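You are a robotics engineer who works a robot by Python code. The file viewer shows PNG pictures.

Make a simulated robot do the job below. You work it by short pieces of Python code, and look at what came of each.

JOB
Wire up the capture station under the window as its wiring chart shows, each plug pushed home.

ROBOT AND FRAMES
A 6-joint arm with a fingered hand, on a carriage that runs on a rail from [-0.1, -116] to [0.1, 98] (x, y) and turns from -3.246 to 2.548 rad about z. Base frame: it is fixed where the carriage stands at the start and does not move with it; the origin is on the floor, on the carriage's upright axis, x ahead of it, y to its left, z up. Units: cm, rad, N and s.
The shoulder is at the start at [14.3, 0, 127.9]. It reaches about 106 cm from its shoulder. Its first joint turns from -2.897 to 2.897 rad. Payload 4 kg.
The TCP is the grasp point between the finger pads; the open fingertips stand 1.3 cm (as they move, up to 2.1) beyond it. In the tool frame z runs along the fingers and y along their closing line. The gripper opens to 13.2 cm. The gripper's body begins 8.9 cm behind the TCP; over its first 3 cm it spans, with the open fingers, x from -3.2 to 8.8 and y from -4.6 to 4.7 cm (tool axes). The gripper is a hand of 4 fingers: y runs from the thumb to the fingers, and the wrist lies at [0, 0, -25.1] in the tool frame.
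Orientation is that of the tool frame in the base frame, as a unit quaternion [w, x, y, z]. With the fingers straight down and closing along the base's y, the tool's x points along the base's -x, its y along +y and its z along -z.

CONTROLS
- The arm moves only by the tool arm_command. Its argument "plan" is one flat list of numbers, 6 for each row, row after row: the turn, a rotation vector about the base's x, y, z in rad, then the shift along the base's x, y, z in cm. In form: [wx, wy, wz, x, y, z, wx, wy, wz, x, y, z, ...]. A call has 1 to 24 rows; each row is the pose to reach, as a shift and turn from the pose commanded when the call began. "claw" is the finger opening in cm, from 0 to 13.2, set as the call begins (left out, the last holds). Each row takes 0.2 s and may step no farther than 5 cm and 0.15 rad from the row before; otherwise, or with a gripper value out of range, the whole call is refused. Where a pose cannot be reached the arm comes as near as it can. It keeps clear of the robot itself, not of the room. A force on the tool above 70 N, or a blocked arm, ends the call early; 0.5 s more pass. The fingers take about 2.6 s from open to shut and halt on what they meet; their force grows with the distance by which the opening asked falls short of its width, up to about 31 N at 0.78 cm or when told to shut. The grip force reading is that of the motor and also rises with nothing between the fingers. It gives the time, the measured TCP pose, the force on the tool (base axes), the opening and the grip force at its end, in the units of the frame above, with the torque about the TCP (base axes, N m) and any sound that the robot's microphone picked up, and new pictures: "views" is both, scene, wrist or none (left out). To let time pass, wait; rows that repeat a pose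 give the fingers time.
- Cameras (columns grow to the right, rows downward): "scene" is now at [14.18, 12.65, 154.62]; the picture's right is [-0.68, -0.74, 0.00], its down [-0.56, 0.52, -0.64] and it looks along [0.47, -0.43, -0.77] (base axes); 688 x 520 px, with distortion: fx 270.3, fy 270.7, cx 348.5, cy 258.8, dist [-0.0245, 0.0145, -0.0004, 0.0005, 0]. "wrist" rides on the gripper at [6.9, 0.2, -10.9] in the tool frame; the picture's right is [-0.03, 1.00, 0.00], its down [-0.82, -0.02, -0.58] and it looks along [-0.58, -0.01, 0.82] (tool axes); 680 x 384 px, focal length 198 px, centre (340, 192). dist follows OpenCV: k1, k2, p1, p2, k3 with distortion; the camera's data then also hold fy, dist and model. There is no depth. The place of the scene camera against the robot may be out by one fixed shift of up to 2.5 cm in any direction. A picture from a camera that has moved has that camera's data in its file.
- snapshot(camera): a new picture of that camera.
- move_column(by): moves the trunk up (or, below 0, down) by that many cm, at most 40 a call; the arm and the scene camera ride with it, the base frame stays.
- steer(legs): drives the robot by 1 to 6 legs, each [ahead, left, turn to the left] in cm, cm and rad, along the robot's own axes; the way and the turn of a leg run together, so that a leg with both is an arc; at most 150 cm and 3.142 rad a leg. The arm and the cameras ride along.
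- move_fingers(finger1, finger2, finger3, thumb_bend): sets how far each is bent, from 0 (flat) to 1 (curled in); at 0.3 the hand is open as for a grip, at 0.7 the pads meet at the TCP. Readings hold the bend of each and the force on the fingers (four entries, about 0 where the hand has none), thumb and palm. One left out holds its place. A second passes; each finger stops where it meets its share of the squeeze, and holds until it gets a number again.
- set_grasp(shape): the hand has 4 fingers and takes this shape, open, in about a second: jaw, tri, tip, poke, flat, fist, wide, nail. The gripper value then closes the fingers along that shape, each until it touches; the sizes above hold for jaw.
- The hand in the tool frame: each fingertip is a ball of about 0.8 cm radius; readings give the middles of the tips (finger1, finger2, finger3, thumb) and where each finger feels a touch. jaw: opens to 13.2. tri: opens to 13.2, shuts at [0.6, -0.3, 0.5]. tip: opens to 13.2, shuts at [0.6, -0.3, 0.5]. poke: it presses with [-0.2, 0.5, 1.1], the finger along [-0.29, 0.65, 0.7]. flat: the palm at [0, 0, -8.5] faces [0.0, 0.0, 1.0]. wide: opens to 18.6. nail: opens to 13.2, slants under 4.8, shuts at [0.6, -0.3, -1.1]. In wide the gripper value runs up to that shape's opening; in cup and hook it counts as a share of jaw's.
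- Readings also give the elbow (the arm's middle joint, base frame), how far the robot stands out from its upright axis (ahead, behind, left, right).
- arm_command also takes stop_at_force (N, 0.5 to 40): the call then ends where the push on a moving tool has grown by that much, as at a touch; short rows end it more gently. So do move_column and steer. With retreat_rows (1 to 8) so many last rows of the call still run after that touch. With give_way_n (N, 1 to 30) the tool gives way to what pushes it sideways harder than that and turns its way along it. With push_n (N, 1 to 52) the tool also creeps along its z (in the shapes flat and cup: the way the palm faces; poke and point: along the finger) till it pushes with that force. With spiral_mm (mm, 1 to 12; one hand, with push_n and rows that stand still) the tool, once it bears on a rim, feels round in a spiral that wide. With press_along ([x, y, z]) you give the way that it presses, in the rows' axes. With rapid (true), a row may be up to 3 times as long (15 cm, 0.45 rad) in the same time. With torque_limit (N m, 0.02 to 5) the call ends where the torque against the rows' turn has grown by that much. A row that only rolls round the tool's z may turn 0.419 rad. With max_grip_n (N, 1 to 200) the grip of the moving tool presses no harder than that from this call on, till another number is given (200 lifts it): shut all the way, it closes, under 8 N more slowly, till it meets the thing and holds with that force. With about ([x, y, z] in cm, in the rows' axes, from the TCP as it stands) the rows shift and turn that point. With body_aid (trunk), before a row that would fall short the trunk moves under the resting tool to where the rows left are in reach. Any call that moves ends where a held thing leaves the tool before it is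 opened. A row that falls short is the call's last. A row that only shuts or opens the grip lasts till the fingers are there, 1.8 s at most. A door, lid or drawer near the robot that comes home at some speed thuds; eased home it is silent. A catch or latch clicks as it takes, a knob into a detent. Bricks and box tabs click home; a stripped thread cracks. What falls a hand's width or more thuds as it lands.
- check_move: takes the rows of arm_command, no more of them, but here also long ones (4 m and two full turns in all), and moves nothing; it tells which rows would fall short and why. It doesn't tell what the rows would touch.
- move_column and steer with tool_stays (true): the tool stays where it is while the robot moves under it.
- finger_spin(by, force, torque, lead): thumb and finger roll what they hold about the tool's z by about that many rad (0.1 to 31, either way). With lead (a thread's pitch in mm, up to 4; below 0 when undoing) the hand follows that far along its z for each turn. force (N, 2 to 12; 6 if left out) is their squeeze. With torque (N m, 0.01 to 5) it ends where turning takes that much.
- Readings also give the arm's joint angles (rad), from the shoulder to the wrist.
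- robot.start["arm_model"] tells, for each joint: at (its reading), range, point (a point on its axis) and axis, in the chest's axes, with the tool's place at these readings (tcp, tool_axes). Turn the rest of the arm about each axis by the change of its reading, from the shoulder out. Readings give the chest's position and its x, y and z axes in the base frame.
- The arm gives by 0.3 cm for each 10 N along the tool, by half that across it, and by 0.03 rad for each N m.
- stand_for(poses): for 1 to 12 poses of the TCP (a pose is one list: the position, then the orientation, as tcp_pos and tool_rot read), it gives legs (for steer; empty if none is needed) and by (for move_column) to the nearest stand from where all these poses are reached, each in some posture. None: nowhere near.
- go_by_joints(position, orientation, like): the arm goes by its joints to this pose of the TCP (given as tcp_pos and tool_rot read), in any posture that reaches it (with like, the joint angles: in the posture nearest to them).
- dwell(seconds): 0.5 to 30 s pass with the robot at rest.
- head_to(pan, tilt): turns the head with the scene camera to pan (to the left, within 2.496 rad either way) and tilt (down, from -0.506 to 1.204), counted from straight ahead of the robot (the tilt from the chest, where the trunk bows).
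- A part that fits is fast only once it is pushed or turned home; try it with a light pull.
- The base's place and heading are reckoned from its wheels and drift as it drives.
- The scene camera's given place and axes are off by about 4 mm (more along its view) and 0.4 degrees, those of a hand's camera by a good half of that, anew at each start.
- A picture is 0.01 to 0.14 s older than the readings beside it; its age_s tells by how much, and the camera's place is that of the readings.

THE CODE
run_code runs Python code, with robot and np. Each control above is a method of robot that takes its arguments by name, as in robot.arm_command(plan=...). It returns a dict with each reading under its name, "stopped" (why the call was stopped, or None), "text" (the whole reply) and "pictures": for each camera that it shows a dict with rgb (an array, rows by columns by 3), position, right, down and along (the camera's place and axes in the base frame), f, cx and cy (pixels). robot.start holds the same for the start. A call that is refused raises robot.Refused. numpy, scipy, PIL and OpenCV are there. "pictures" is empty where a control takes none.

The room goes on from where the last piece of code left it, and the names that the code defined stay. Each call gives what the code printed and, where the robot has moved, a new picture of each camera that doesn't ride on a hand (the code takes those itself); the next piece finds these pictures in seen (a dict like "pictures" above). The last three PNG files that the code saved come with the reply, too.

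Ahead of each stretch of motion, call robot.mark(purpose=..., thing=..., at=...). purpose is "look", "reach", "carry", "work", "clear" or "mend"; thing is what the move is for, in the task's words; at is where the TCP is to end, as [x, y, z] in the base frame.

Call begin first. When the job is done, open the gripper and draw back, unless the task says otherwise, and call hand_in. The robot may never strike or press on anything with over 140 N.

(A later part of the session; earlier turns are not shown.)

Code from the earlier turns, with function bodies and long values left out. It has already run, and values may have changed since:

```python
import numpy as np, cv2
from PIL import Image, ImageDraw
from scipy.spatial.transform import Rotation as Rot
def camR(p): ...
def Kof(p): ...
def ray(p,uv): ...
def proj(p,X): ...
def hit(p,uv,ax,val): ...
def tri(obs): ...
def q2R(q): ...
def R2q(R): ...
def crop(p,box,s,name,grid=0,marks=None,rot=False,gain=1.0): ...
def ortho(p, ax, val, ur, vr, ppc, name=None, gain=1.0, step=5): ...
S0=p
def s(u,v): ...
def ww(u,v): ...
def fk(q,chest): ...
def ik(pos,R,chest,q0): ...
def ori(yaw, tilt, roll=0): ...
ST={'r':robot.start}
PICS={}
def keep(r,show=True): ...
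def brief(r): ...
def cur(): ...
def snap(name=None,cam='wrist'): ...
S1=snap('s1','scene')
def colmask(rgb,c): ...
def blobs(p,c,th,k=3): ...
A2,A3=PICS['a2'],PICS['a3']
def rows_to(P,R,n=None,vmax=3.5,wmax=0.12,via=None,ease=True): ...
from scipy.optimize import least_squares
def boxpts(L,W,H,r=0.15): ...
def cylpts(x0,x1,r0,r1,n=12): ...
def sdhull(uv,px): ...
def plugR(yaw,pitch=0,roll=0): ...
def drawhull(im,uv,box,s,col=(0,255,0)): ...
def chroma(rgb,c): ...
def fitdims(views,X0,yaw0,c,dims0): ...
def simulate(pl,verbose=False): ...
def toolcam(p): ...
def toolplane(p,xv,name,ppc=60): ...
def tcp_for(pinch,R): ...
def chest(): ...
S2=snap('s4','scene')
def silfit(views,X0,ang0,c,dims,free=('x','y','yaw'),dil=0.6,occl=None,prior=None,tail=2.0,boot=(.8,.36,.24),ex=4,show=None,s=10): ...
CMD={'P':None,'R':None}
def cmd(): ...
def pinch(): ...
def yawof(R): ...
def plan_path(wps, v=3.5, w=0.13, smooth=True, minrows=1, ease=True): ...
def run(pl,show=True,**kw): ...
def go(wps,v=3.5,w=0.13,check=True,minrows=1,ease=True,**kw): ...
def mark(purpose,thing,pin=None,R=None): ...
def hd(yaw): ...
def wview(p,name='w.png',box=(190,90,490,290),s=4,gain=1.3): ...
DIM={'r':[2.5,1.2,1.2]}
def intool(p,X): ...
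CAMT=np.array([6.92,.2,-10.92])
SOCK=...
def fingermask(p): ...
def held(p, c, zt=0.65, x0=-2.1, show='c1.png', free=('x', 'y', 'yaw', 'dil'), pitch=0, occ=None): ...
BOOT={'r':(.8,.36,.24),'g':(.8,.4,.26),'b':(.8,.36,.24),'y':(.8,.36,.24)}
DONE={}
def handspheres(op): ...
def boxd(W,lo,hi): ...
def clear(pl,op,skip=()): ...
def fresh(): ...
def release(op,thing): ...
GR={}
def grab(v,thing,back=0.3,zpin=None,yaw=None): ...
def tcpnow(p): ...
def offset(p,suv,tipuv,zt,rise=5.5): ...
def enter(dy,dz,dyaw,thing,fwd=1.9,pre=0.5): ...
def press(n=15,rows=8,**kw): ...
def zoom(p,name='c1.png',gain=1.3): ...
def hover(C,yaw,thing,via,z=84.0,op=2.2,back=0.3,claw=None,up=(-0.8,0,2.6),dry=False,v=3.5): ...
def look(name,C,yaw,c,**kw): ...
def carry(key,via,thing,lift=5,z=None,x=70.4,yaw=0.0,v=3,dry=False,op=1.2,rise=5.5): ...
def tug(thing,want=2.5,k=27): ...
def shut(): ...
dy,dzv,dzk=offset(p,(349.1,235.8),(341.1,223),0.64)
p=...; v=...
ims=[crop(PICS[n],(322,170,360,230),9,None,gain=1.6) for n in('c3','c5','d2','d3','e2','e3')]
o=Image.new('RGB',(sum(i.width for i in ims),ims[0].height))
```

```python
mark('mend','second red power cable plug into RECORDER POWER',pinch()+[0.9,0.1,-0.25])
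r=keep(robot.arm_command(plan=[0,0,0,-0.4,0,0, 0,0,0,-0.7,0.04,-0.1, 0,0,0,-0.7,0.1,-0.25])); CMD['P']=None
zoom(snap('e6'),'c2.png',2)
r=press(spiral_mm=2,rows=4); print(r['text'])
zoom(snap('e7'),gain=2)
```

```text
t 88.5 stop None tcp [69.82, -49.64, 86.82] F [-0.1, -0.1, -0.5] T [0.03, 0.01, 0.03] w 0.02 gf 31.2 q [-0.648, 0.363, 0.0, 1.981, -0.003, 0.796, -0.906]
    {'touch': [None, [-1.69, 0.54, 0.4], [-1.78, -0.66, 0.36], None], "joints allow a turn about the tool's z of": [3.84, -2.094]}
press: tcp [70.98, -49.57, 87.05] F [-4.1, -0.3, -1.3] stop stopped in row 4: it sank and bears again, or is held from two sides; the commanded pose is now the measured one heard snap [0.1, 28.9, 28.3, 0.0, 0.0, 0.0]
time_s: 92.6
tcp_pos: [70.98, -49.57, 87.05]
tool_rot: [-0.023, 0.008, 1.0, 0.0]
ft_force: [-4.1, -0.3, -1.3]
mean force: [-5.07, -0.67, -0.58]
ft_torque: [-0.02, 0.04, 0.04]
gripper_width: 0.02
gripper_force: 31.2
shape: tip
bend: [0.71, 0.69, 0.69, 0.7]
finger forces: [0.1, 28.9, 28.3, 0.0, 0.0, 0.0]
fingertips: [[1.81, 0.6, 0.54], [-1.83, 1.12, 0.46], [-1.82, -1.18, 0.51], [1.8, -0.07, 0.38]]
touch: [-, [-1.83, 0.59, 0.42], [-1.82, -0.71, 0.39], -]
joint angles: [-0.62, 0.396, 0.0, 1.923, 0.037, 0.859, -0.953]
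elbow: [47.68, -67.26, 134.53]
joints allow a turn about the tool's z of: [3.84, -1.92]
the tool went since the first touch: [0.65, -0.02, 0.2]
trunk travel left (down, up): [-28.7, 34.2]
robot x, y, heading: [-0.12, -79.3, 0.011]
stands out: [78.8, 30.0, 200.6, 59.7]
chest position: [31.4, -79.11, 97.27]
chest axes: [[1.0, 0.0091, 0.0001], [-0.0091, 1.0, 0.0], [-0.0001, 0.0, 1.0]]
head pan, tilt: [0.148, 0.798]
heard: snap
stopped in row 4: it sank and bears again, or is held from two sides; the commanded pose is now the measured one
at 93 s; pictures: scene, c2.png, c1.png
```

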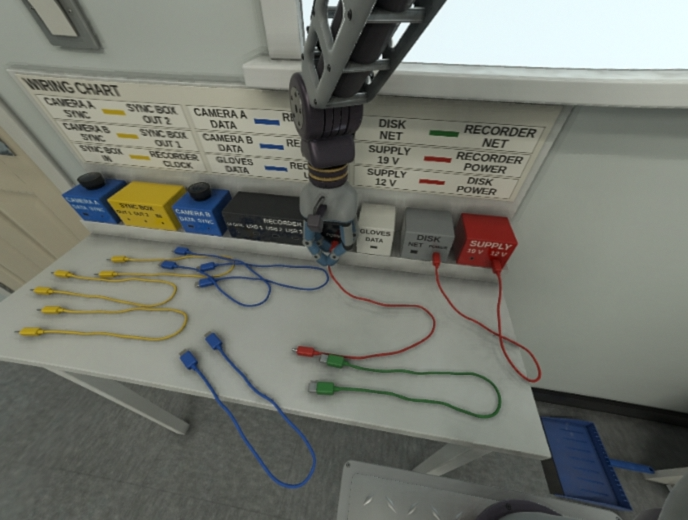

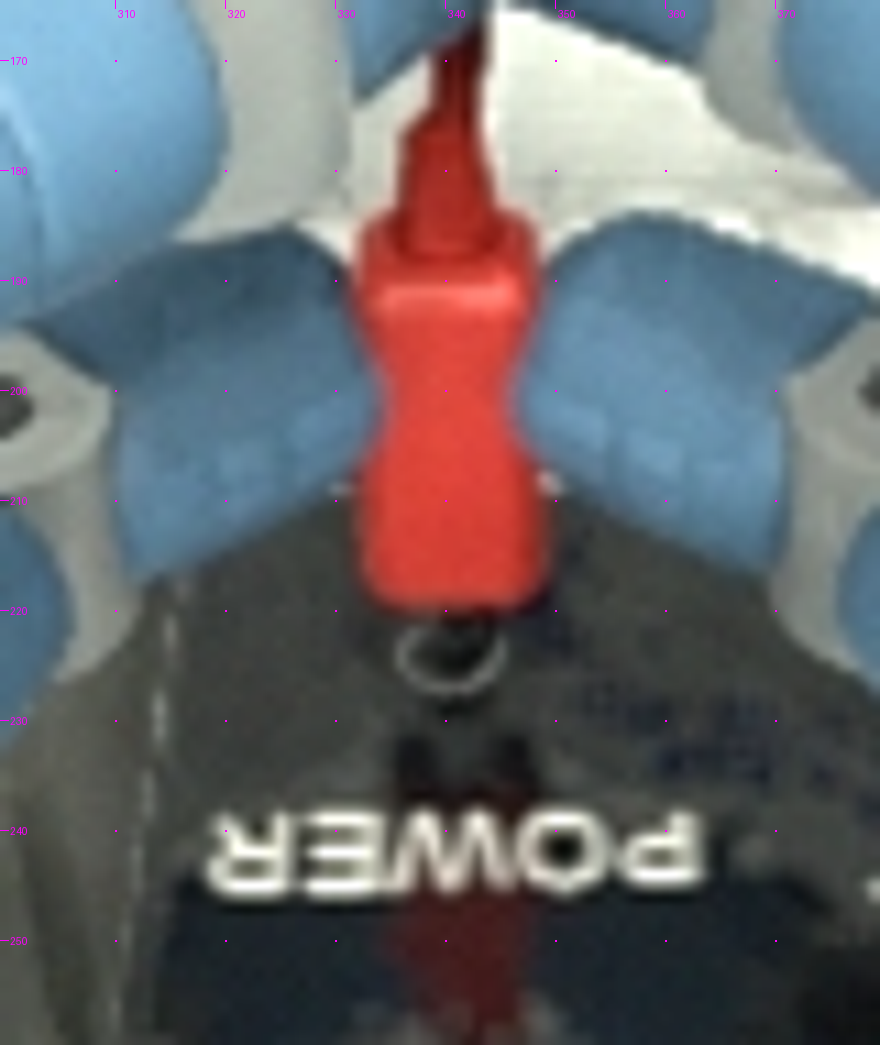

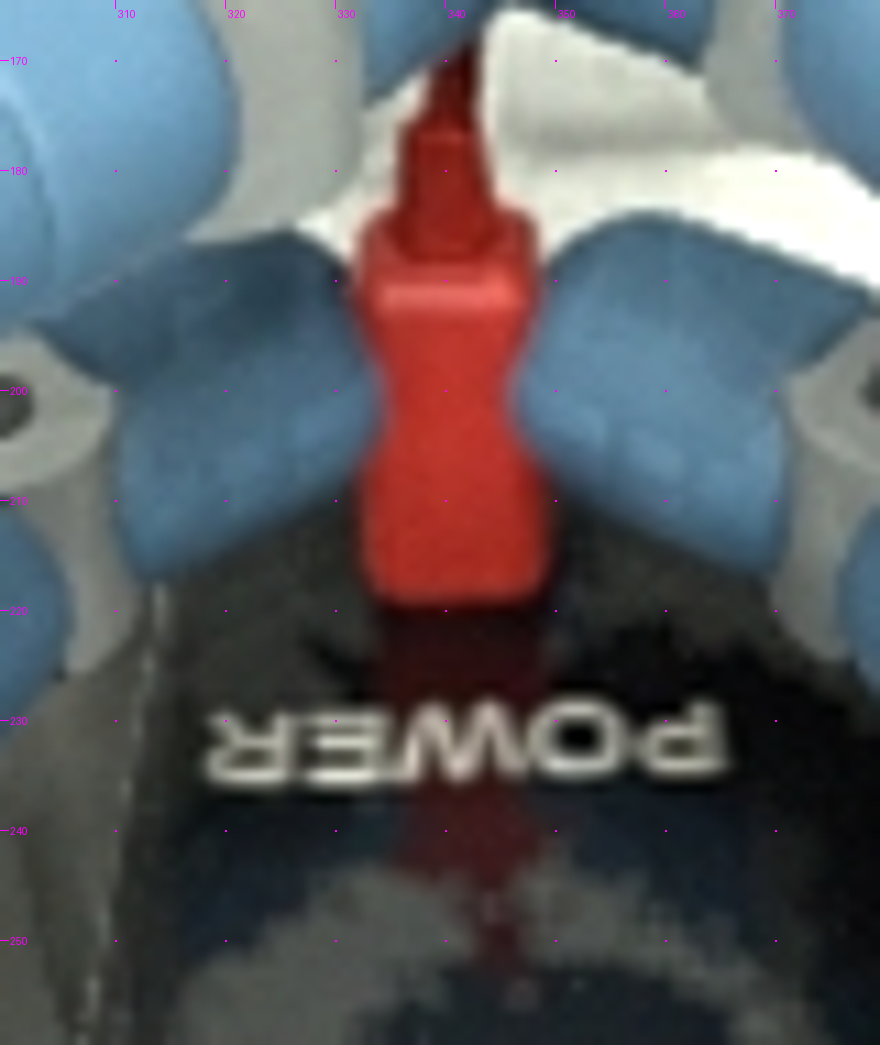

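```python
S6=snap('s6','scene')
crop(S6,(230,50,540,290),4.4,'c1.png',grid=10)
crop(S2,(40,160,540,290),2.8,'c2.png',grid=20,gain=1.3)
crop(S1,(200,170,480,300),5,'c3.png',grid=10,gain=1.3)
print(S6['position'],S2['position'],S1['position'])
```

```text
[ 33.97 -58.67 124.63] [ 33.98 -58.66 124.63] [ 16.78 -44.69 155.36]
at 93 s; pictures: c1.png, c2.png, c3.png
```

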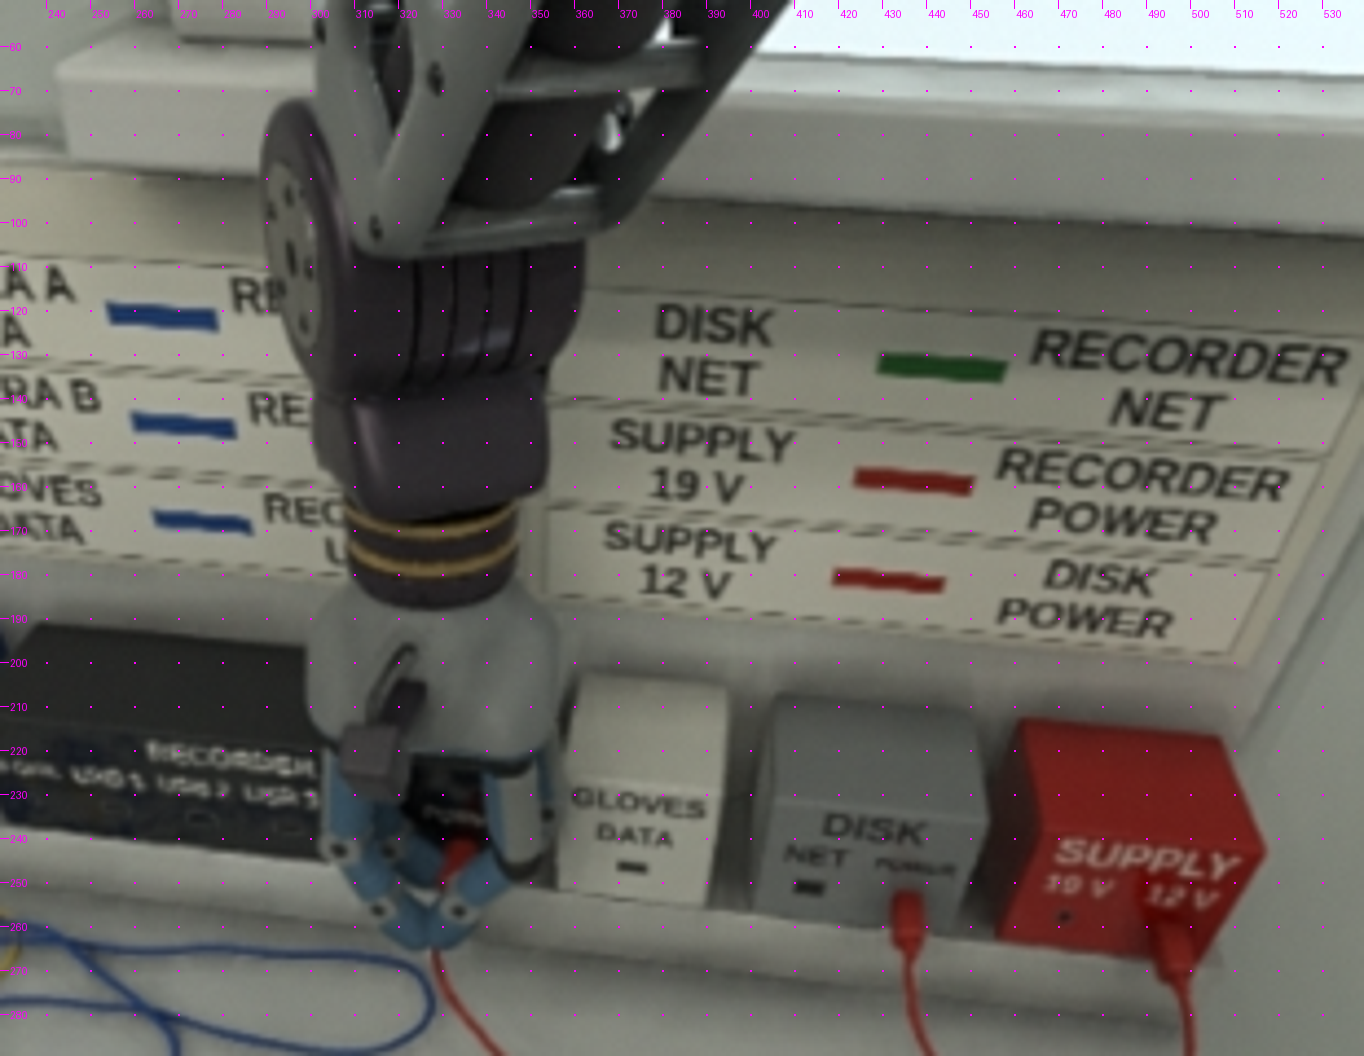

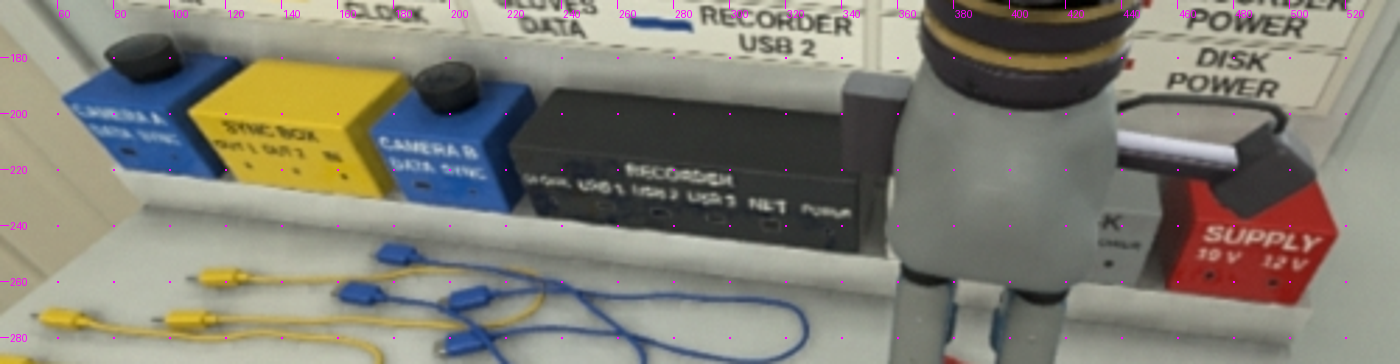

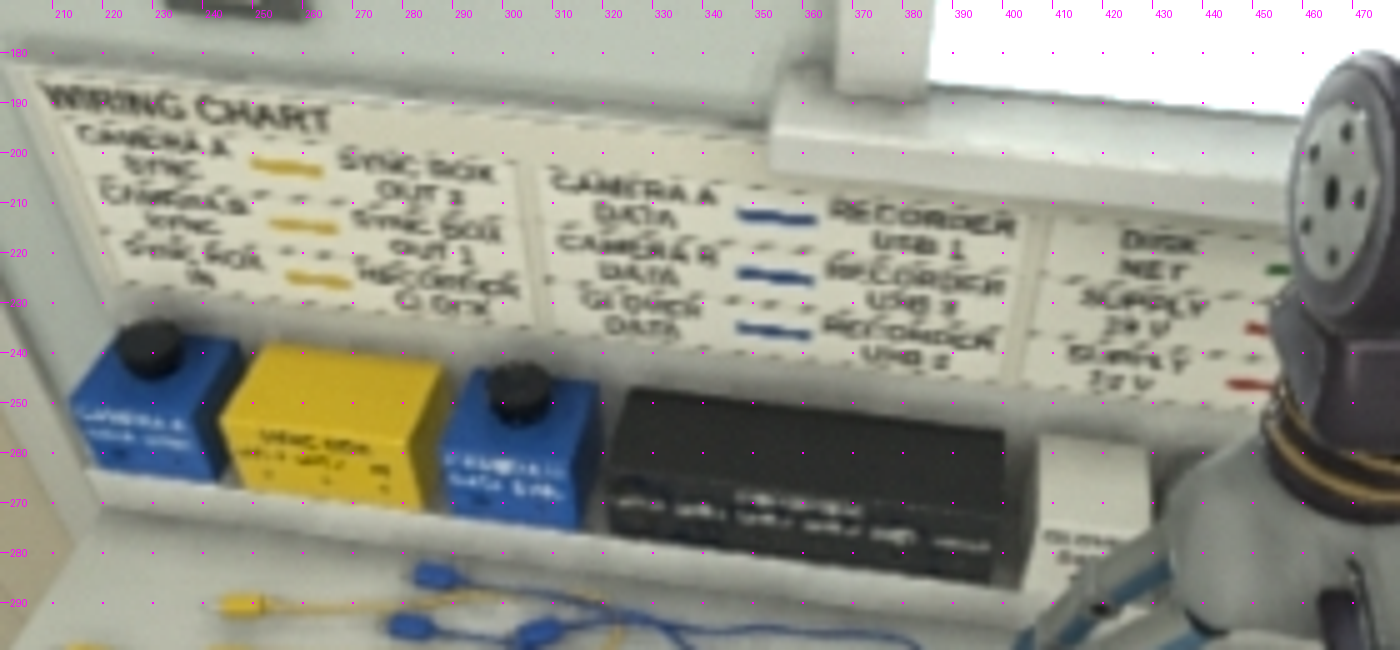

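```python
for c,th in(('r',.35),('g',.2)):
    print(c,[(round(u,1),round(v,1),a) for u,v,a in blobs(S2,c,th,4) if a<300])
print('r3',[(round(u,1),round(v,1),a) for u,v,a in blobs(PICS['s5'],'r',.35,4) if a<300])
known=[((494,260.5),(74.15,-80.45,86.2)),((471.2,257.8),(74.15,-76.4,86.2)),((435.5,253.6),(74.15,-69.45,86.2)),((413.4,251),(74.15,-65.35,86.2)),((373.2,246.4),(74.2,-57.4,86.2)),((336.2,242.2),(74.2,-49.6,86.2))]
for pic,c,th,X in[(PICS['s5'],'r',.35,(64.3,-57.75,80.8)),(PICS['s5'],'r',.35,(59.7,-58.95,80.8)),(S2,'r',.35,(55.9,-60.55,80.8)),(S2,'g',.2,(52.8,-54.1,80.9)),(S2,'g',.2,(48.6,-53.3,80.9))]:
    b=np.array(blobs(pic,c,th,4)); u=proj(pic,X); k=np.argmin(np.linalg.norm(b[:,:2]-u,axis=1)); known.append((tuple(b[k,:2]),X))
def fixcam(p,x):
    q=dict(p); R=Rot.from_rotvec(x[3:6]); q['position']=np.array(p['position'])+x[:3]
    for k in('right','down','along'): q[k]=R.apply(p[k])
    return q
UV=np.array([k[0] for k in known]); XX=np.array([k[1] for k in known])
sol=least_squares(lambda x:np.r_[(proj(fixcam(S2,x),XX)-UV).ravel()/.5,x[:3]/1.5,x[3:]/.008],np.zeros(6)); SC=sol.x
print(SC.round(3),(proj(fixcam(S2,SC),XX)-UV).round(1).tolist())
f1,f2,f6,f0=[fixcam(s_,SC) for s_ in(S1,S2,S6,S0)]
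print('sill top corner',*tri([(f1,(354,196)),(f6,(242.5,65.5))]),'bottom',*tri([(f1,(354,203.5)),(f6,(246,85))]))
for n,uv in[('Adata',(85.5,213.6)),('Async',(101.5,215.8)),('out1',(128.2,218.5)),('out2',(145,220.5)),('in',(162.2,222.3)),('Bdata',(190.3,225.6)),('Bsync',(208,228)),('usb2',(274.7,235.5)),('rnet',(314.6,239.8))]:
    print(n,hit(f2,uv,0,74.25).round(2))
Pm,Rm,pts=fk(np.array(ST['r']['joint angles']),chest()); wc=cur()[0]+cur()[1].apply([0,0,-25.1]); print('wrist',wc.round(1),proj(f6,wc),'px per cm',270/np.dot(wc-f6['position'],f6['along']))
```

```text
r [(np.float64(372.2), np.float64(328.1), 139), (np.float64(379.6), np.float64(348.8), 160)]
g [(np.float64(336.9), np.float64(361.2), 206), (np.float64(328.2), np.float64(388.0), 276)]
r3 [(np.float64(462.3), np.float64(259.2), 79), (np.float64(366.8), np.float64(305.5), 105), (np.float64(438.5), np.float64(324.0), 26), (np.float64(372.2), np.float64(328.1), 140), (np.float64(379.7), np.float64(348.8), 161)]
[ 1.364  0.366 -1.557 -0.006  0.009 -0.006] [[0.2, -0.1], [1.0, 0.2], [-0.3, 0.4], [0.3, 0.7], [-0.3, 0.6], [-2.2, 0.6], [1.2, -1.0], [-0.1, -0.8], [0.1, 0.2], [0.9, -0.1], [-0.8, -0.5]]
sill top corner [ 77.87322169 -36.75065542 114.57174128] [array([ 0.3, -0.3]), array([-0.6,  0.6])] bottom [ 77.71620539 -36.75565915 112.29963881] [array([ 0.1, -0.1]), array([-0.2,  0.2])]
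Adata [74.25  6.59 86.82]
Async [74.25  2.74 86.69]
out1 [74.25 -3.85 86.74]
out2 [74.25 -7.87 86.69]
in [ 74.25 -11.99  86.71]
Bdata [ 74.25 -18.52  86.63]
Bsync [ 74.25 -22.52  86.48]
usb2 [ 74.25 -37.22  86.4 ]
rnet [ 74.25 -45.61  86.4 ]
wrist [ 72.1 -49.6 112.1] [323.91796917 103.08819036] px per cm 7.948044015381478
at 93 s; pictures: none, as the robot has not moved
```

```python
SOCK.update(rpow=-49.6,rnet=-45.6,usb3=-41.6,usb2=-37.6,usb1=-33.6,clock=-29.6,gl=-57.4,dnet=-65.4,dpow=-69.4)
r=tug('second red power cable plug'); zoom(snap('e8'),'c2.png',2)
def top(name,ur,vr,ppc=25,z=80.9,fn='o1.png'):
    p=fixcam(snap(name,'scene'),SC); ortho(p,2,z,ur,vr,ppc,fn,gain=1.3,step=2 if ppc>=20 else 5); return p
f=top('s7',(-76,-42),(44,66),36)
```

```text
pull: tcp [70.93, -49.52, 87.07] F 2.29 [2.29, -0.76, -1.86] heard None
at 94 s; pictures: scene, c2.png, o1.png
```

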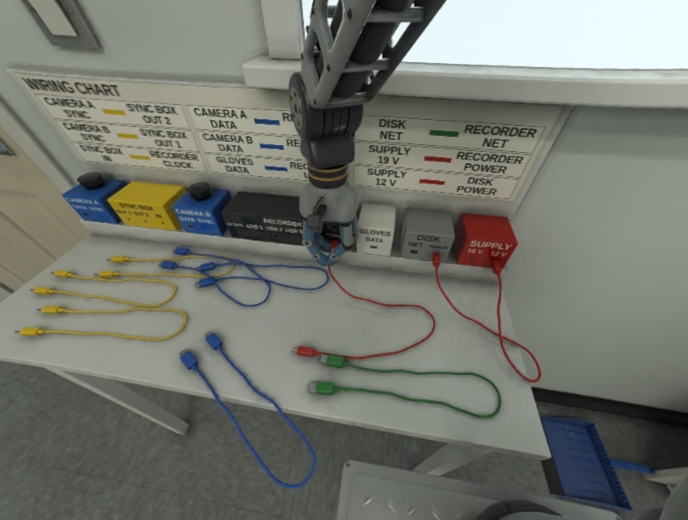

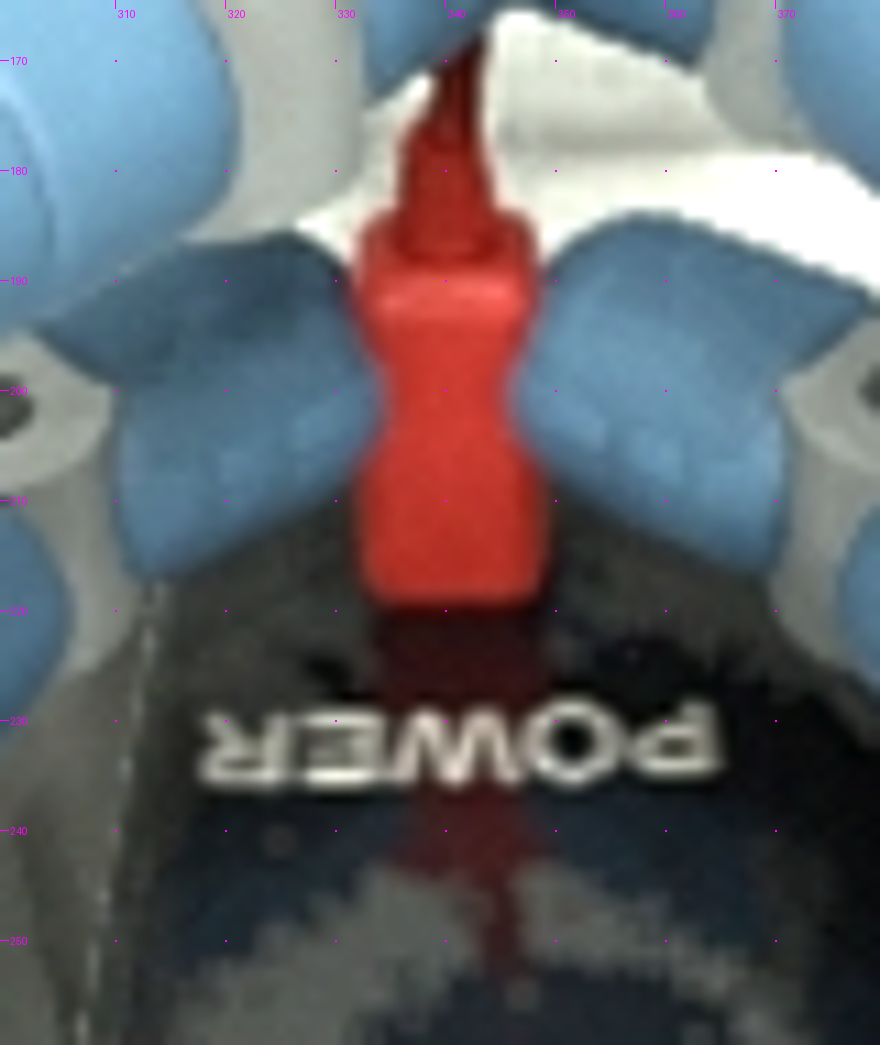

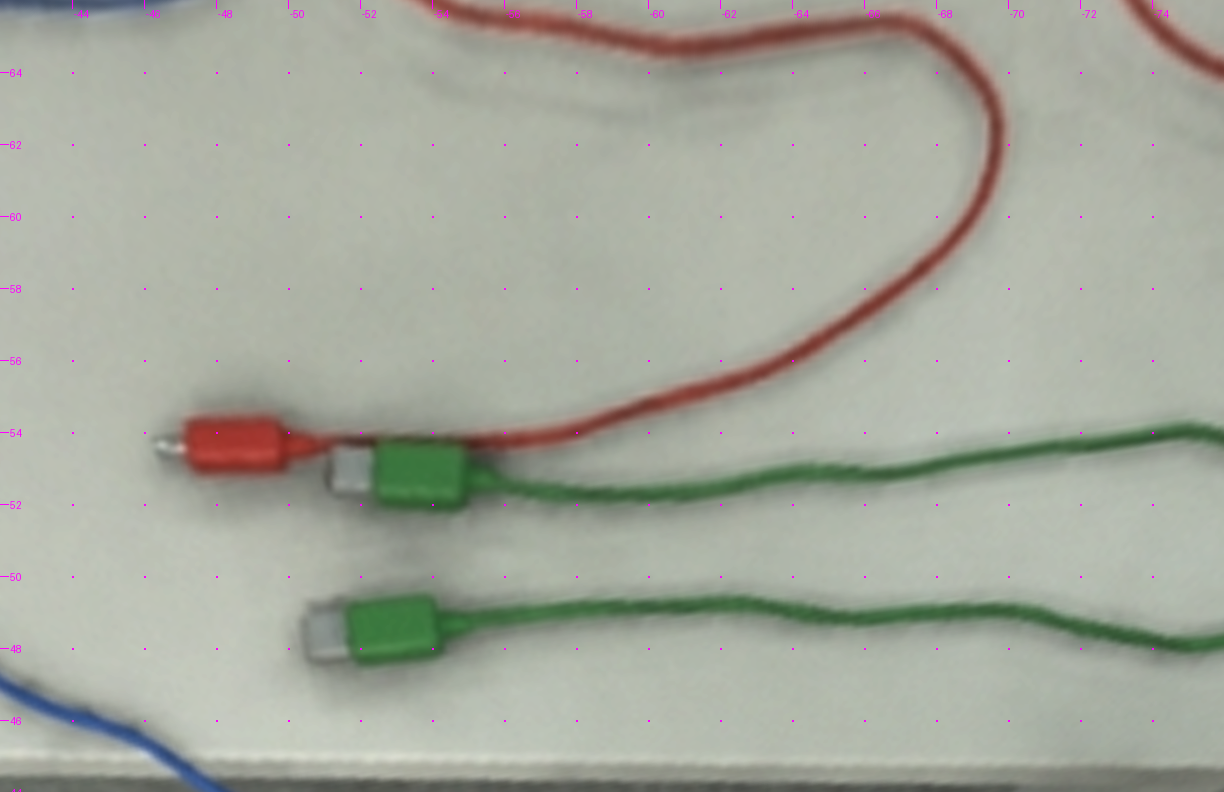

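```python
DONE['rpow']=1
release(2.1,'second red power cable plug')
def hover(C,yaw,thing,via,z=84.0,op=2.2,back=0.3,claw=None,up=(-1.0,0,2.4),dry=False,v=3.5):
    P0=pinch(); R=ori(yaw,0); G=np.array([C[0],C[1],0])-back*hd(yaw); H=(G[0],G[1],z)
    wps=([(P0+up,ori(yawof(cmd()[1]),0))] if up is not None else [])+[(a,ori(b,0)) for a,b in via]+[((G[0],G[1],z+3.0),R),(H,R)]
    pl=plan_path(wps,v=v); print('rows',len(pl)//6,clear(pl,op),simulate(pl))
    if dry: return
    mark('reach',thing,H,R)
    return go(wps,v=v,**({} if claw is None else {'claw':claw}))
r=hover((53.65,-48.5),90,'second red power cable, other plug',[((64,-49,90),20),((56,-49,89),70)],op=3.8,claw=3.8); print(r['fingertips'])
v=look('f1',(53.65,-48.5),90,'r')
```

```text
released 2.2 [0.3, -1.3, -0.9] None
rows 15 {'dev': 0.87, 'sill': -0.62, 'rpow': 0.97} {'maxstep': np.float64(0.11), 'err': np.float64(0.0), 'margin': np.float64(0.21), 'minj6': np.float64(0.61), 'qend': array([-0.91,  0.18,  0.  ,  2.35,  0.  ,  0.61, -2.24])}
t 98.3 stop None tcp [53.55, -50.71, 84.54] F [-0.2, 0.1, -0.3] T [0.0, 0.0, -0.02] w 3.83 gf 0.0 q [-0.897, 0.175, 0.0, 2.36, 0.0, 0.609, -2.232]
    {"joints allow a turn about the tool's z of": [5.236, -0.698]}
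[[1.76, 2.66, 0.54], [-1.8, 2.76, 0.5], [-1.82, -2.61, 0.44], [1.77, -2.66, 0.57]]
plug [ 53.75 -48.6   80.8   91.49   0.     0.     2.5    1.2    1.2    0.16] 2.8
at 98 s; pictures: scene, w.png, c1.png
```

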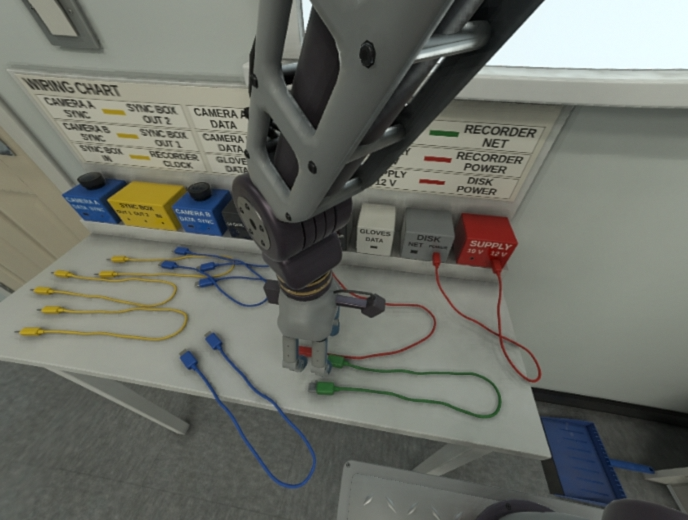

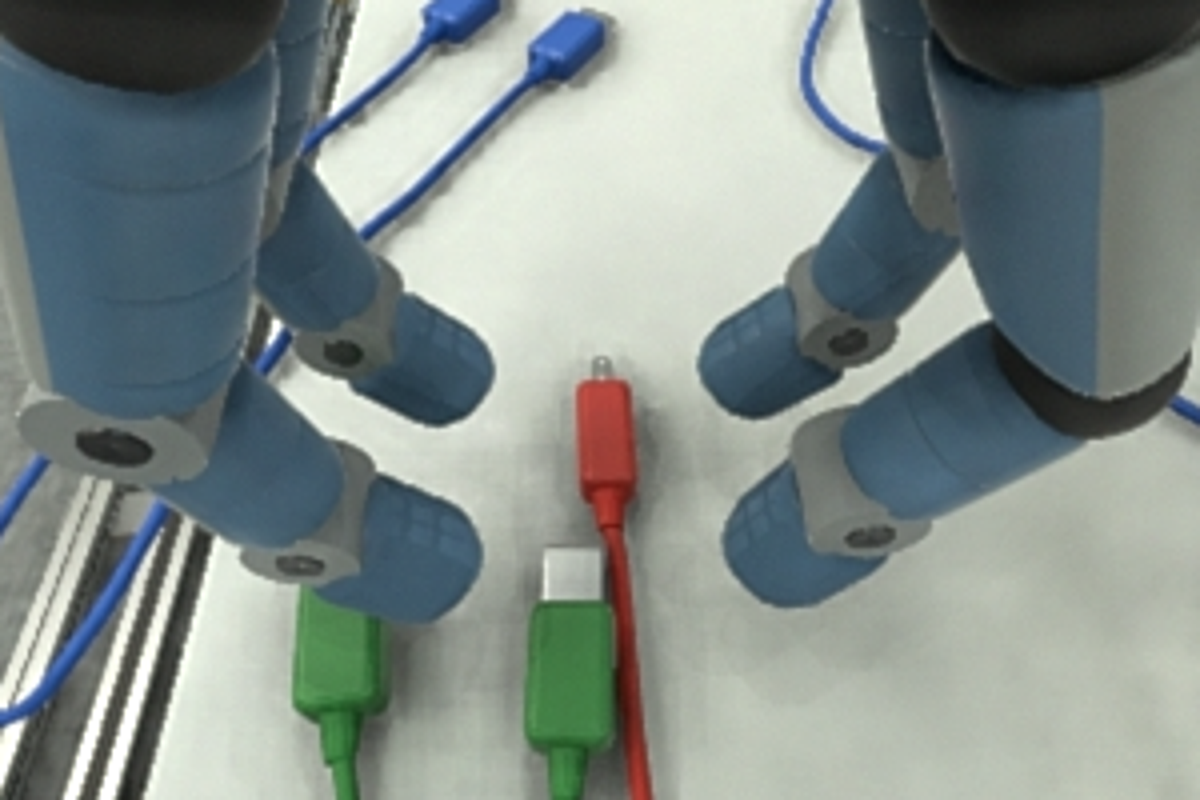

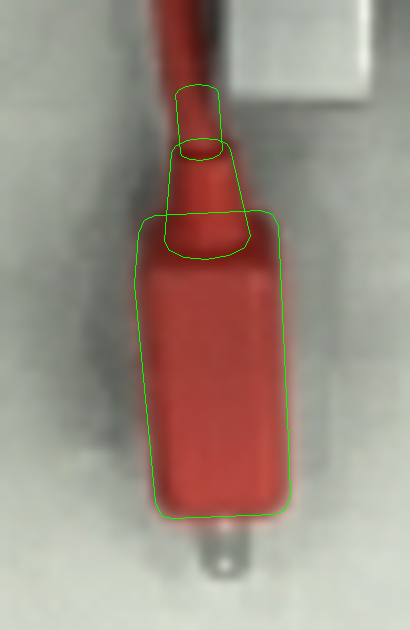

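```python
p=PICS['f1']
vg,c=silfit([p],[52.9,-53.8,80.9],[90,0,0],'g',[2.5,1.5,1.3],free=('x','y','yaw','L','W'),dil=0.12,tail=.5,boot=BOOT['g'],show='c2.png'); print(vg.round(2),c)
vg,c=silfit([p,PICS['b2'],A3],[52.9,-53.8,80.9],[90,0,0],'g',[2.5,1.5,1.3],free=('x','y','z','yaw','L','W','H'),dil=0.12,tail=.5,boot=BOOT['g']); print(vg.round(2),c)
r=grab(v,'second red power cable, other plug')
assert abs(r['tcp_pos'][2]-81.55)<0.3
r=keep(robot.move_fingers(finger2=0.8,finger3=0.8)); print(r['finger forces'],r['fingertips'],r['bend'])
p=snap('f2'); wview(p)
```

```text
[ 52.96 -53.58  80.9   87.34   0.     0.     2.32   1.47   1.3    0.12] 4.704538682574372
[ 52.94 -53.49  80.51  87.4    0.     0.     2.47   1.51   1.04   0.12] 16.193711106359654
down: tcp [53.8, -50.91, 81.47] F [0.3, -0.7, 0.3] stop True [[1.7, 2.63, 1.48], None, None, None]
t 101.4 stop None tcp [53.8, -50.9, 81.47] F [-0.2, 0.1, 0.1] T [-0.02, 0.01, 0.0] w 3.88 gf 3.8 q [-0.89, 0.246, 0.0, 2.381, 0.0, 0.518, -2.264]
    {'mean force': [-0.05, -0.26, 1.01], 'touch': [[1.66, 2.68, 1.48], [-1.82, 0.6, 0.17], [-1.86, -0.64, 0.14], None]}
[0.6, 3.6, 3.7, 0.0, 0.0, 0.1] [[1.78, 2.73, 0.46], [-1.77, 1.13, 0.3], [-1.77, -1.29, 0.21], [1.77, -2.66, 0.57]] [0.59, 0.69, 0.68, 0.58]
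at 101 s; pictures: scene, c2.png, w.png
```

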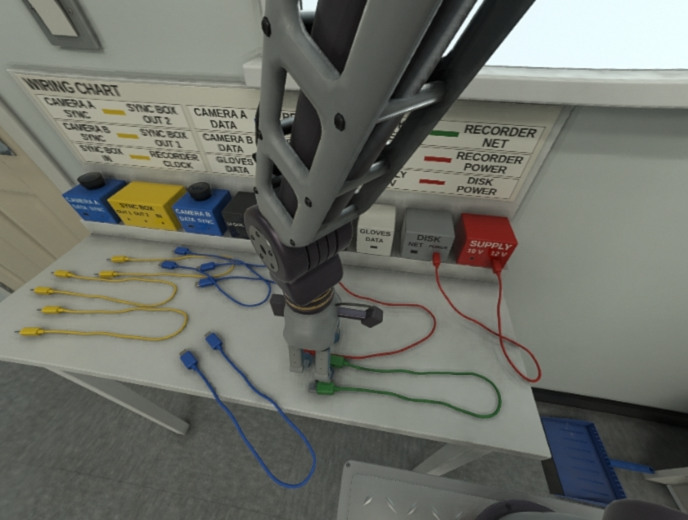

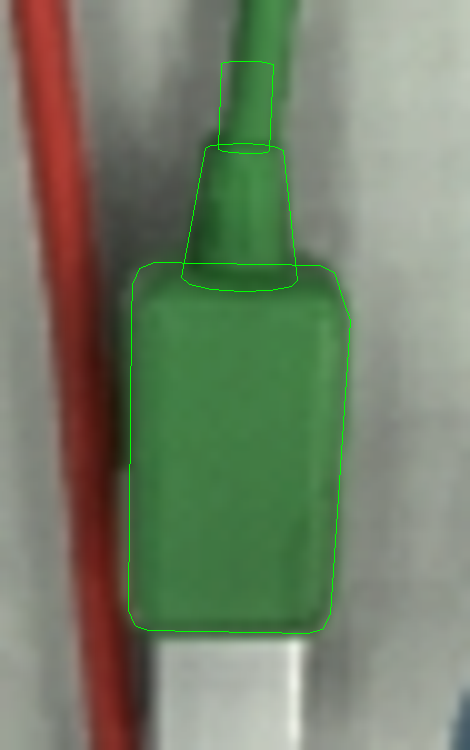

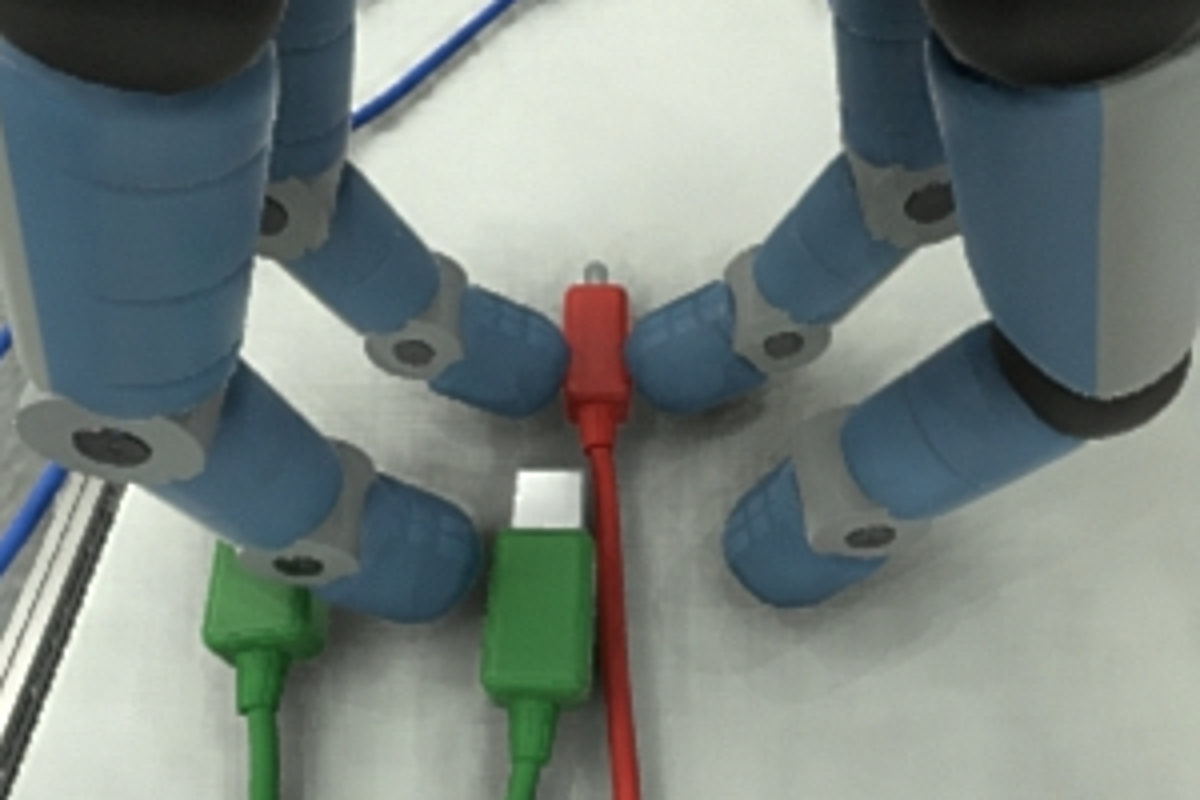

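```python
fresh(); P0=pinch(); R=cmd()[1]
mark('carry','second red power cable, other plug',P0+3*hd(91.5),R)
r=go([(P0+3*hd(91.5)+[0,0,0.08],R)],v=1.0); print(r['finger forces'])
p=snap('f3'); wview(p,'c2.png')
vg,c=silfit([p],[52.96,-53.58,80.85],[87,0,0],'g',[2.4,1.5,1.3],free=('x','y','yaw'),dil=0.12,tail=.5,boot=BOOT['g']); print('green in tool',intool(p,vg[:3]).round(2))
assert intool(p,vg[:3])[0]>5.1
r=shut()
p=snap('f4'); wview(p); v,c=held(p,'r',zt=GR['z']-80.9); print(v.round(2),intool(p,v[:3]).round(2),v[3]-yawof(p['R']))
```

```text
t 102.8 stop None tcp [53.9, -47.79, 81.6] F [-0.1, -0.2, 0.2] T [-0.03, -0.04, -0.02] w 3.9 gf 3.9 q [-0.939, 0.284, 0.0, 2.313, 0.0, 0.548, -2.215]
    {'touch': [None, [-1.8, 0.63, 0.15], [-1.85, -0.68, 0.15], None], "joints allow a turn about the tool's z of": [5.236, -0.698]}
[0.1, 3.9, 4.0, 0.0, 0.0, 0.0]
green in tool [5.73 1.05 0.75]
shut: tcp [ 53.87 -47.78  81.59] F [-0.4, -0.6, -1.0] forces [0.0, 25.3, 25.8, 0.1, 0.0, 0.0] touch [None, [-1.81, 0.59, 0.3], [-1.78, -0.76, 0.3], None] tips [[-1.87, 1.08, 0.28], [-1.79, -1.09, 0.33]]
[ 53.76 -45.63  80.89  92.05   0.     0.     2.5    1.2    1.2    0.22] [-2.14  0.01  0.69] 0.756969823940139
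at 105 s; pictures: scene, c2.png, w.png, c1.png
```

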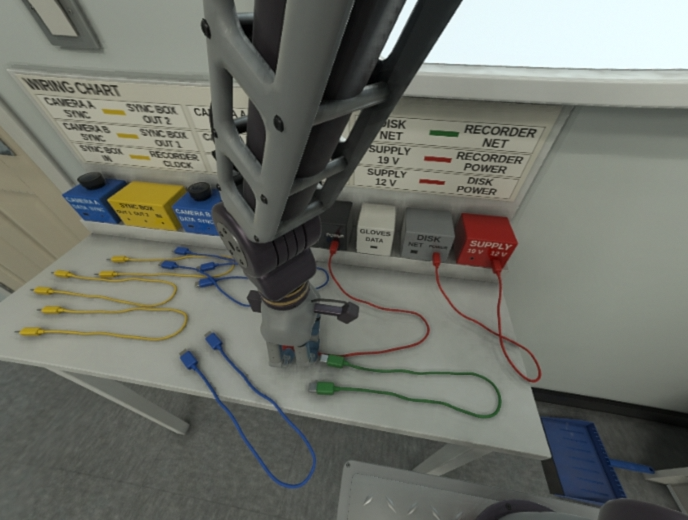

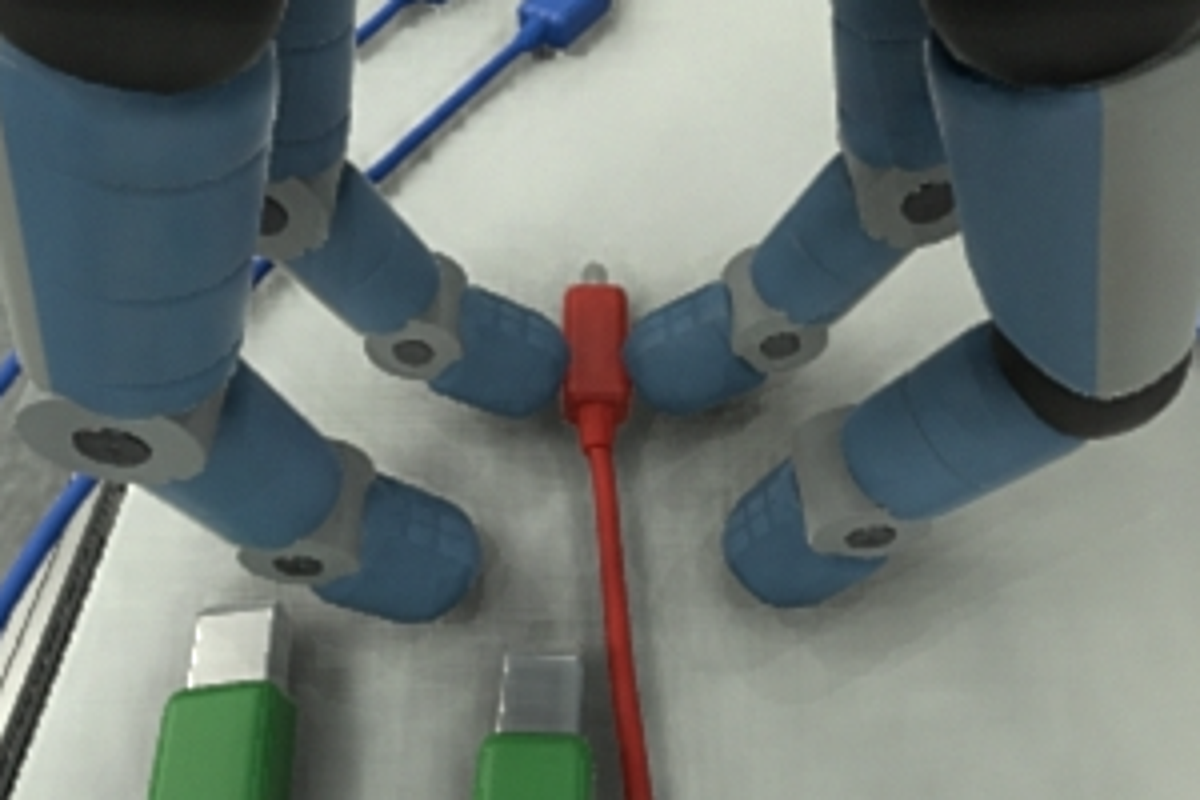

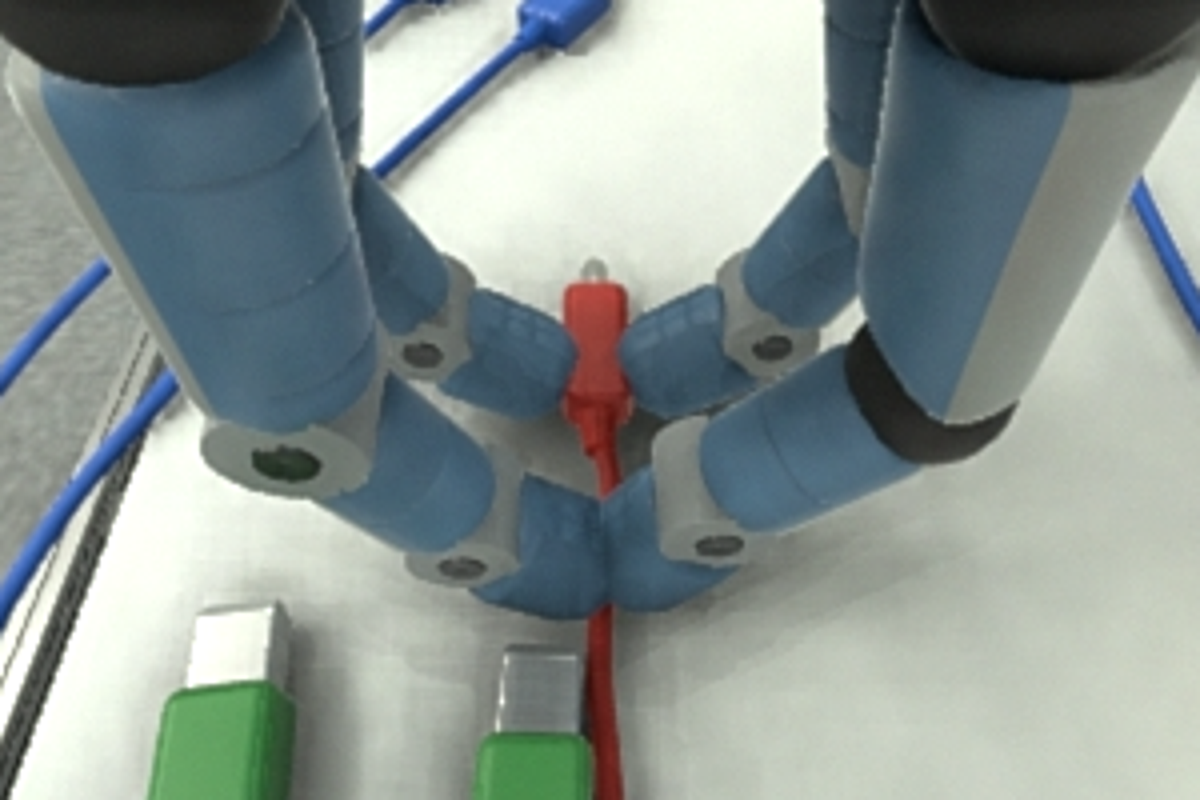

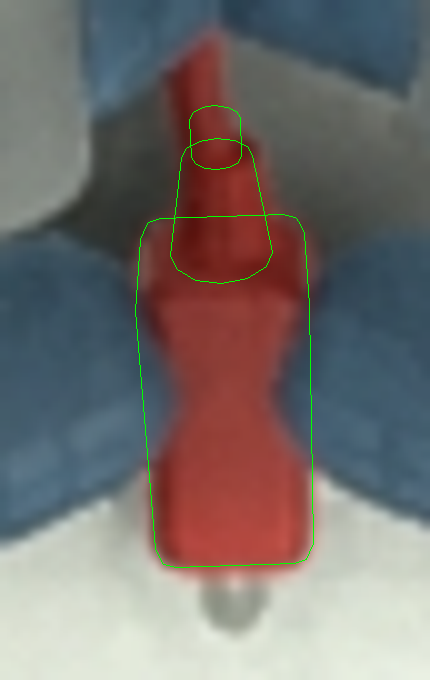

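```python
GR['z']=81.5
r=carry('19V',[((58,-55,91),65),((64,-73,90.5),12)],'second red power cable plug to SUPPLY 19 V',lift=7,rise=5.42,yaw=-0.7)
p=snap('f5'); wview(p); zoom(p,'c2.png',1.6)
```

```text
rows 17 {'12V': 0.35} {'maxstep': np.float64(0.08), 'err': np.float64(0.0), 'margin': np.float64(0.16), 'minj6': np.float64(0.59), 'qend': array([-0.07,  0.15,  0.  ,  2.3 ,  0.  ,  0.69, -1.48])}
t 109.3 stop None tcp [68.54, -76.33, 86.69] F [0.5, 0.3, 0.2] T [0.0, 0.01, 0.0] w 0.02 gf 30.6 q [-0.068, 0.148, 0.0, 2.311, 0.003, 0.681, -1.489]
    {'touch': [None, [-1.92, 0.61, 0.3], [-1.86, -0.67, 0.3], None], "joints allow a turn about the tool's z of": [4.363, -1.396]}
[0.0, 26.1, 25.8, 0.0, 0.0, 0.1]
at 109 s; pictures: scene, w.png, c2.png
```

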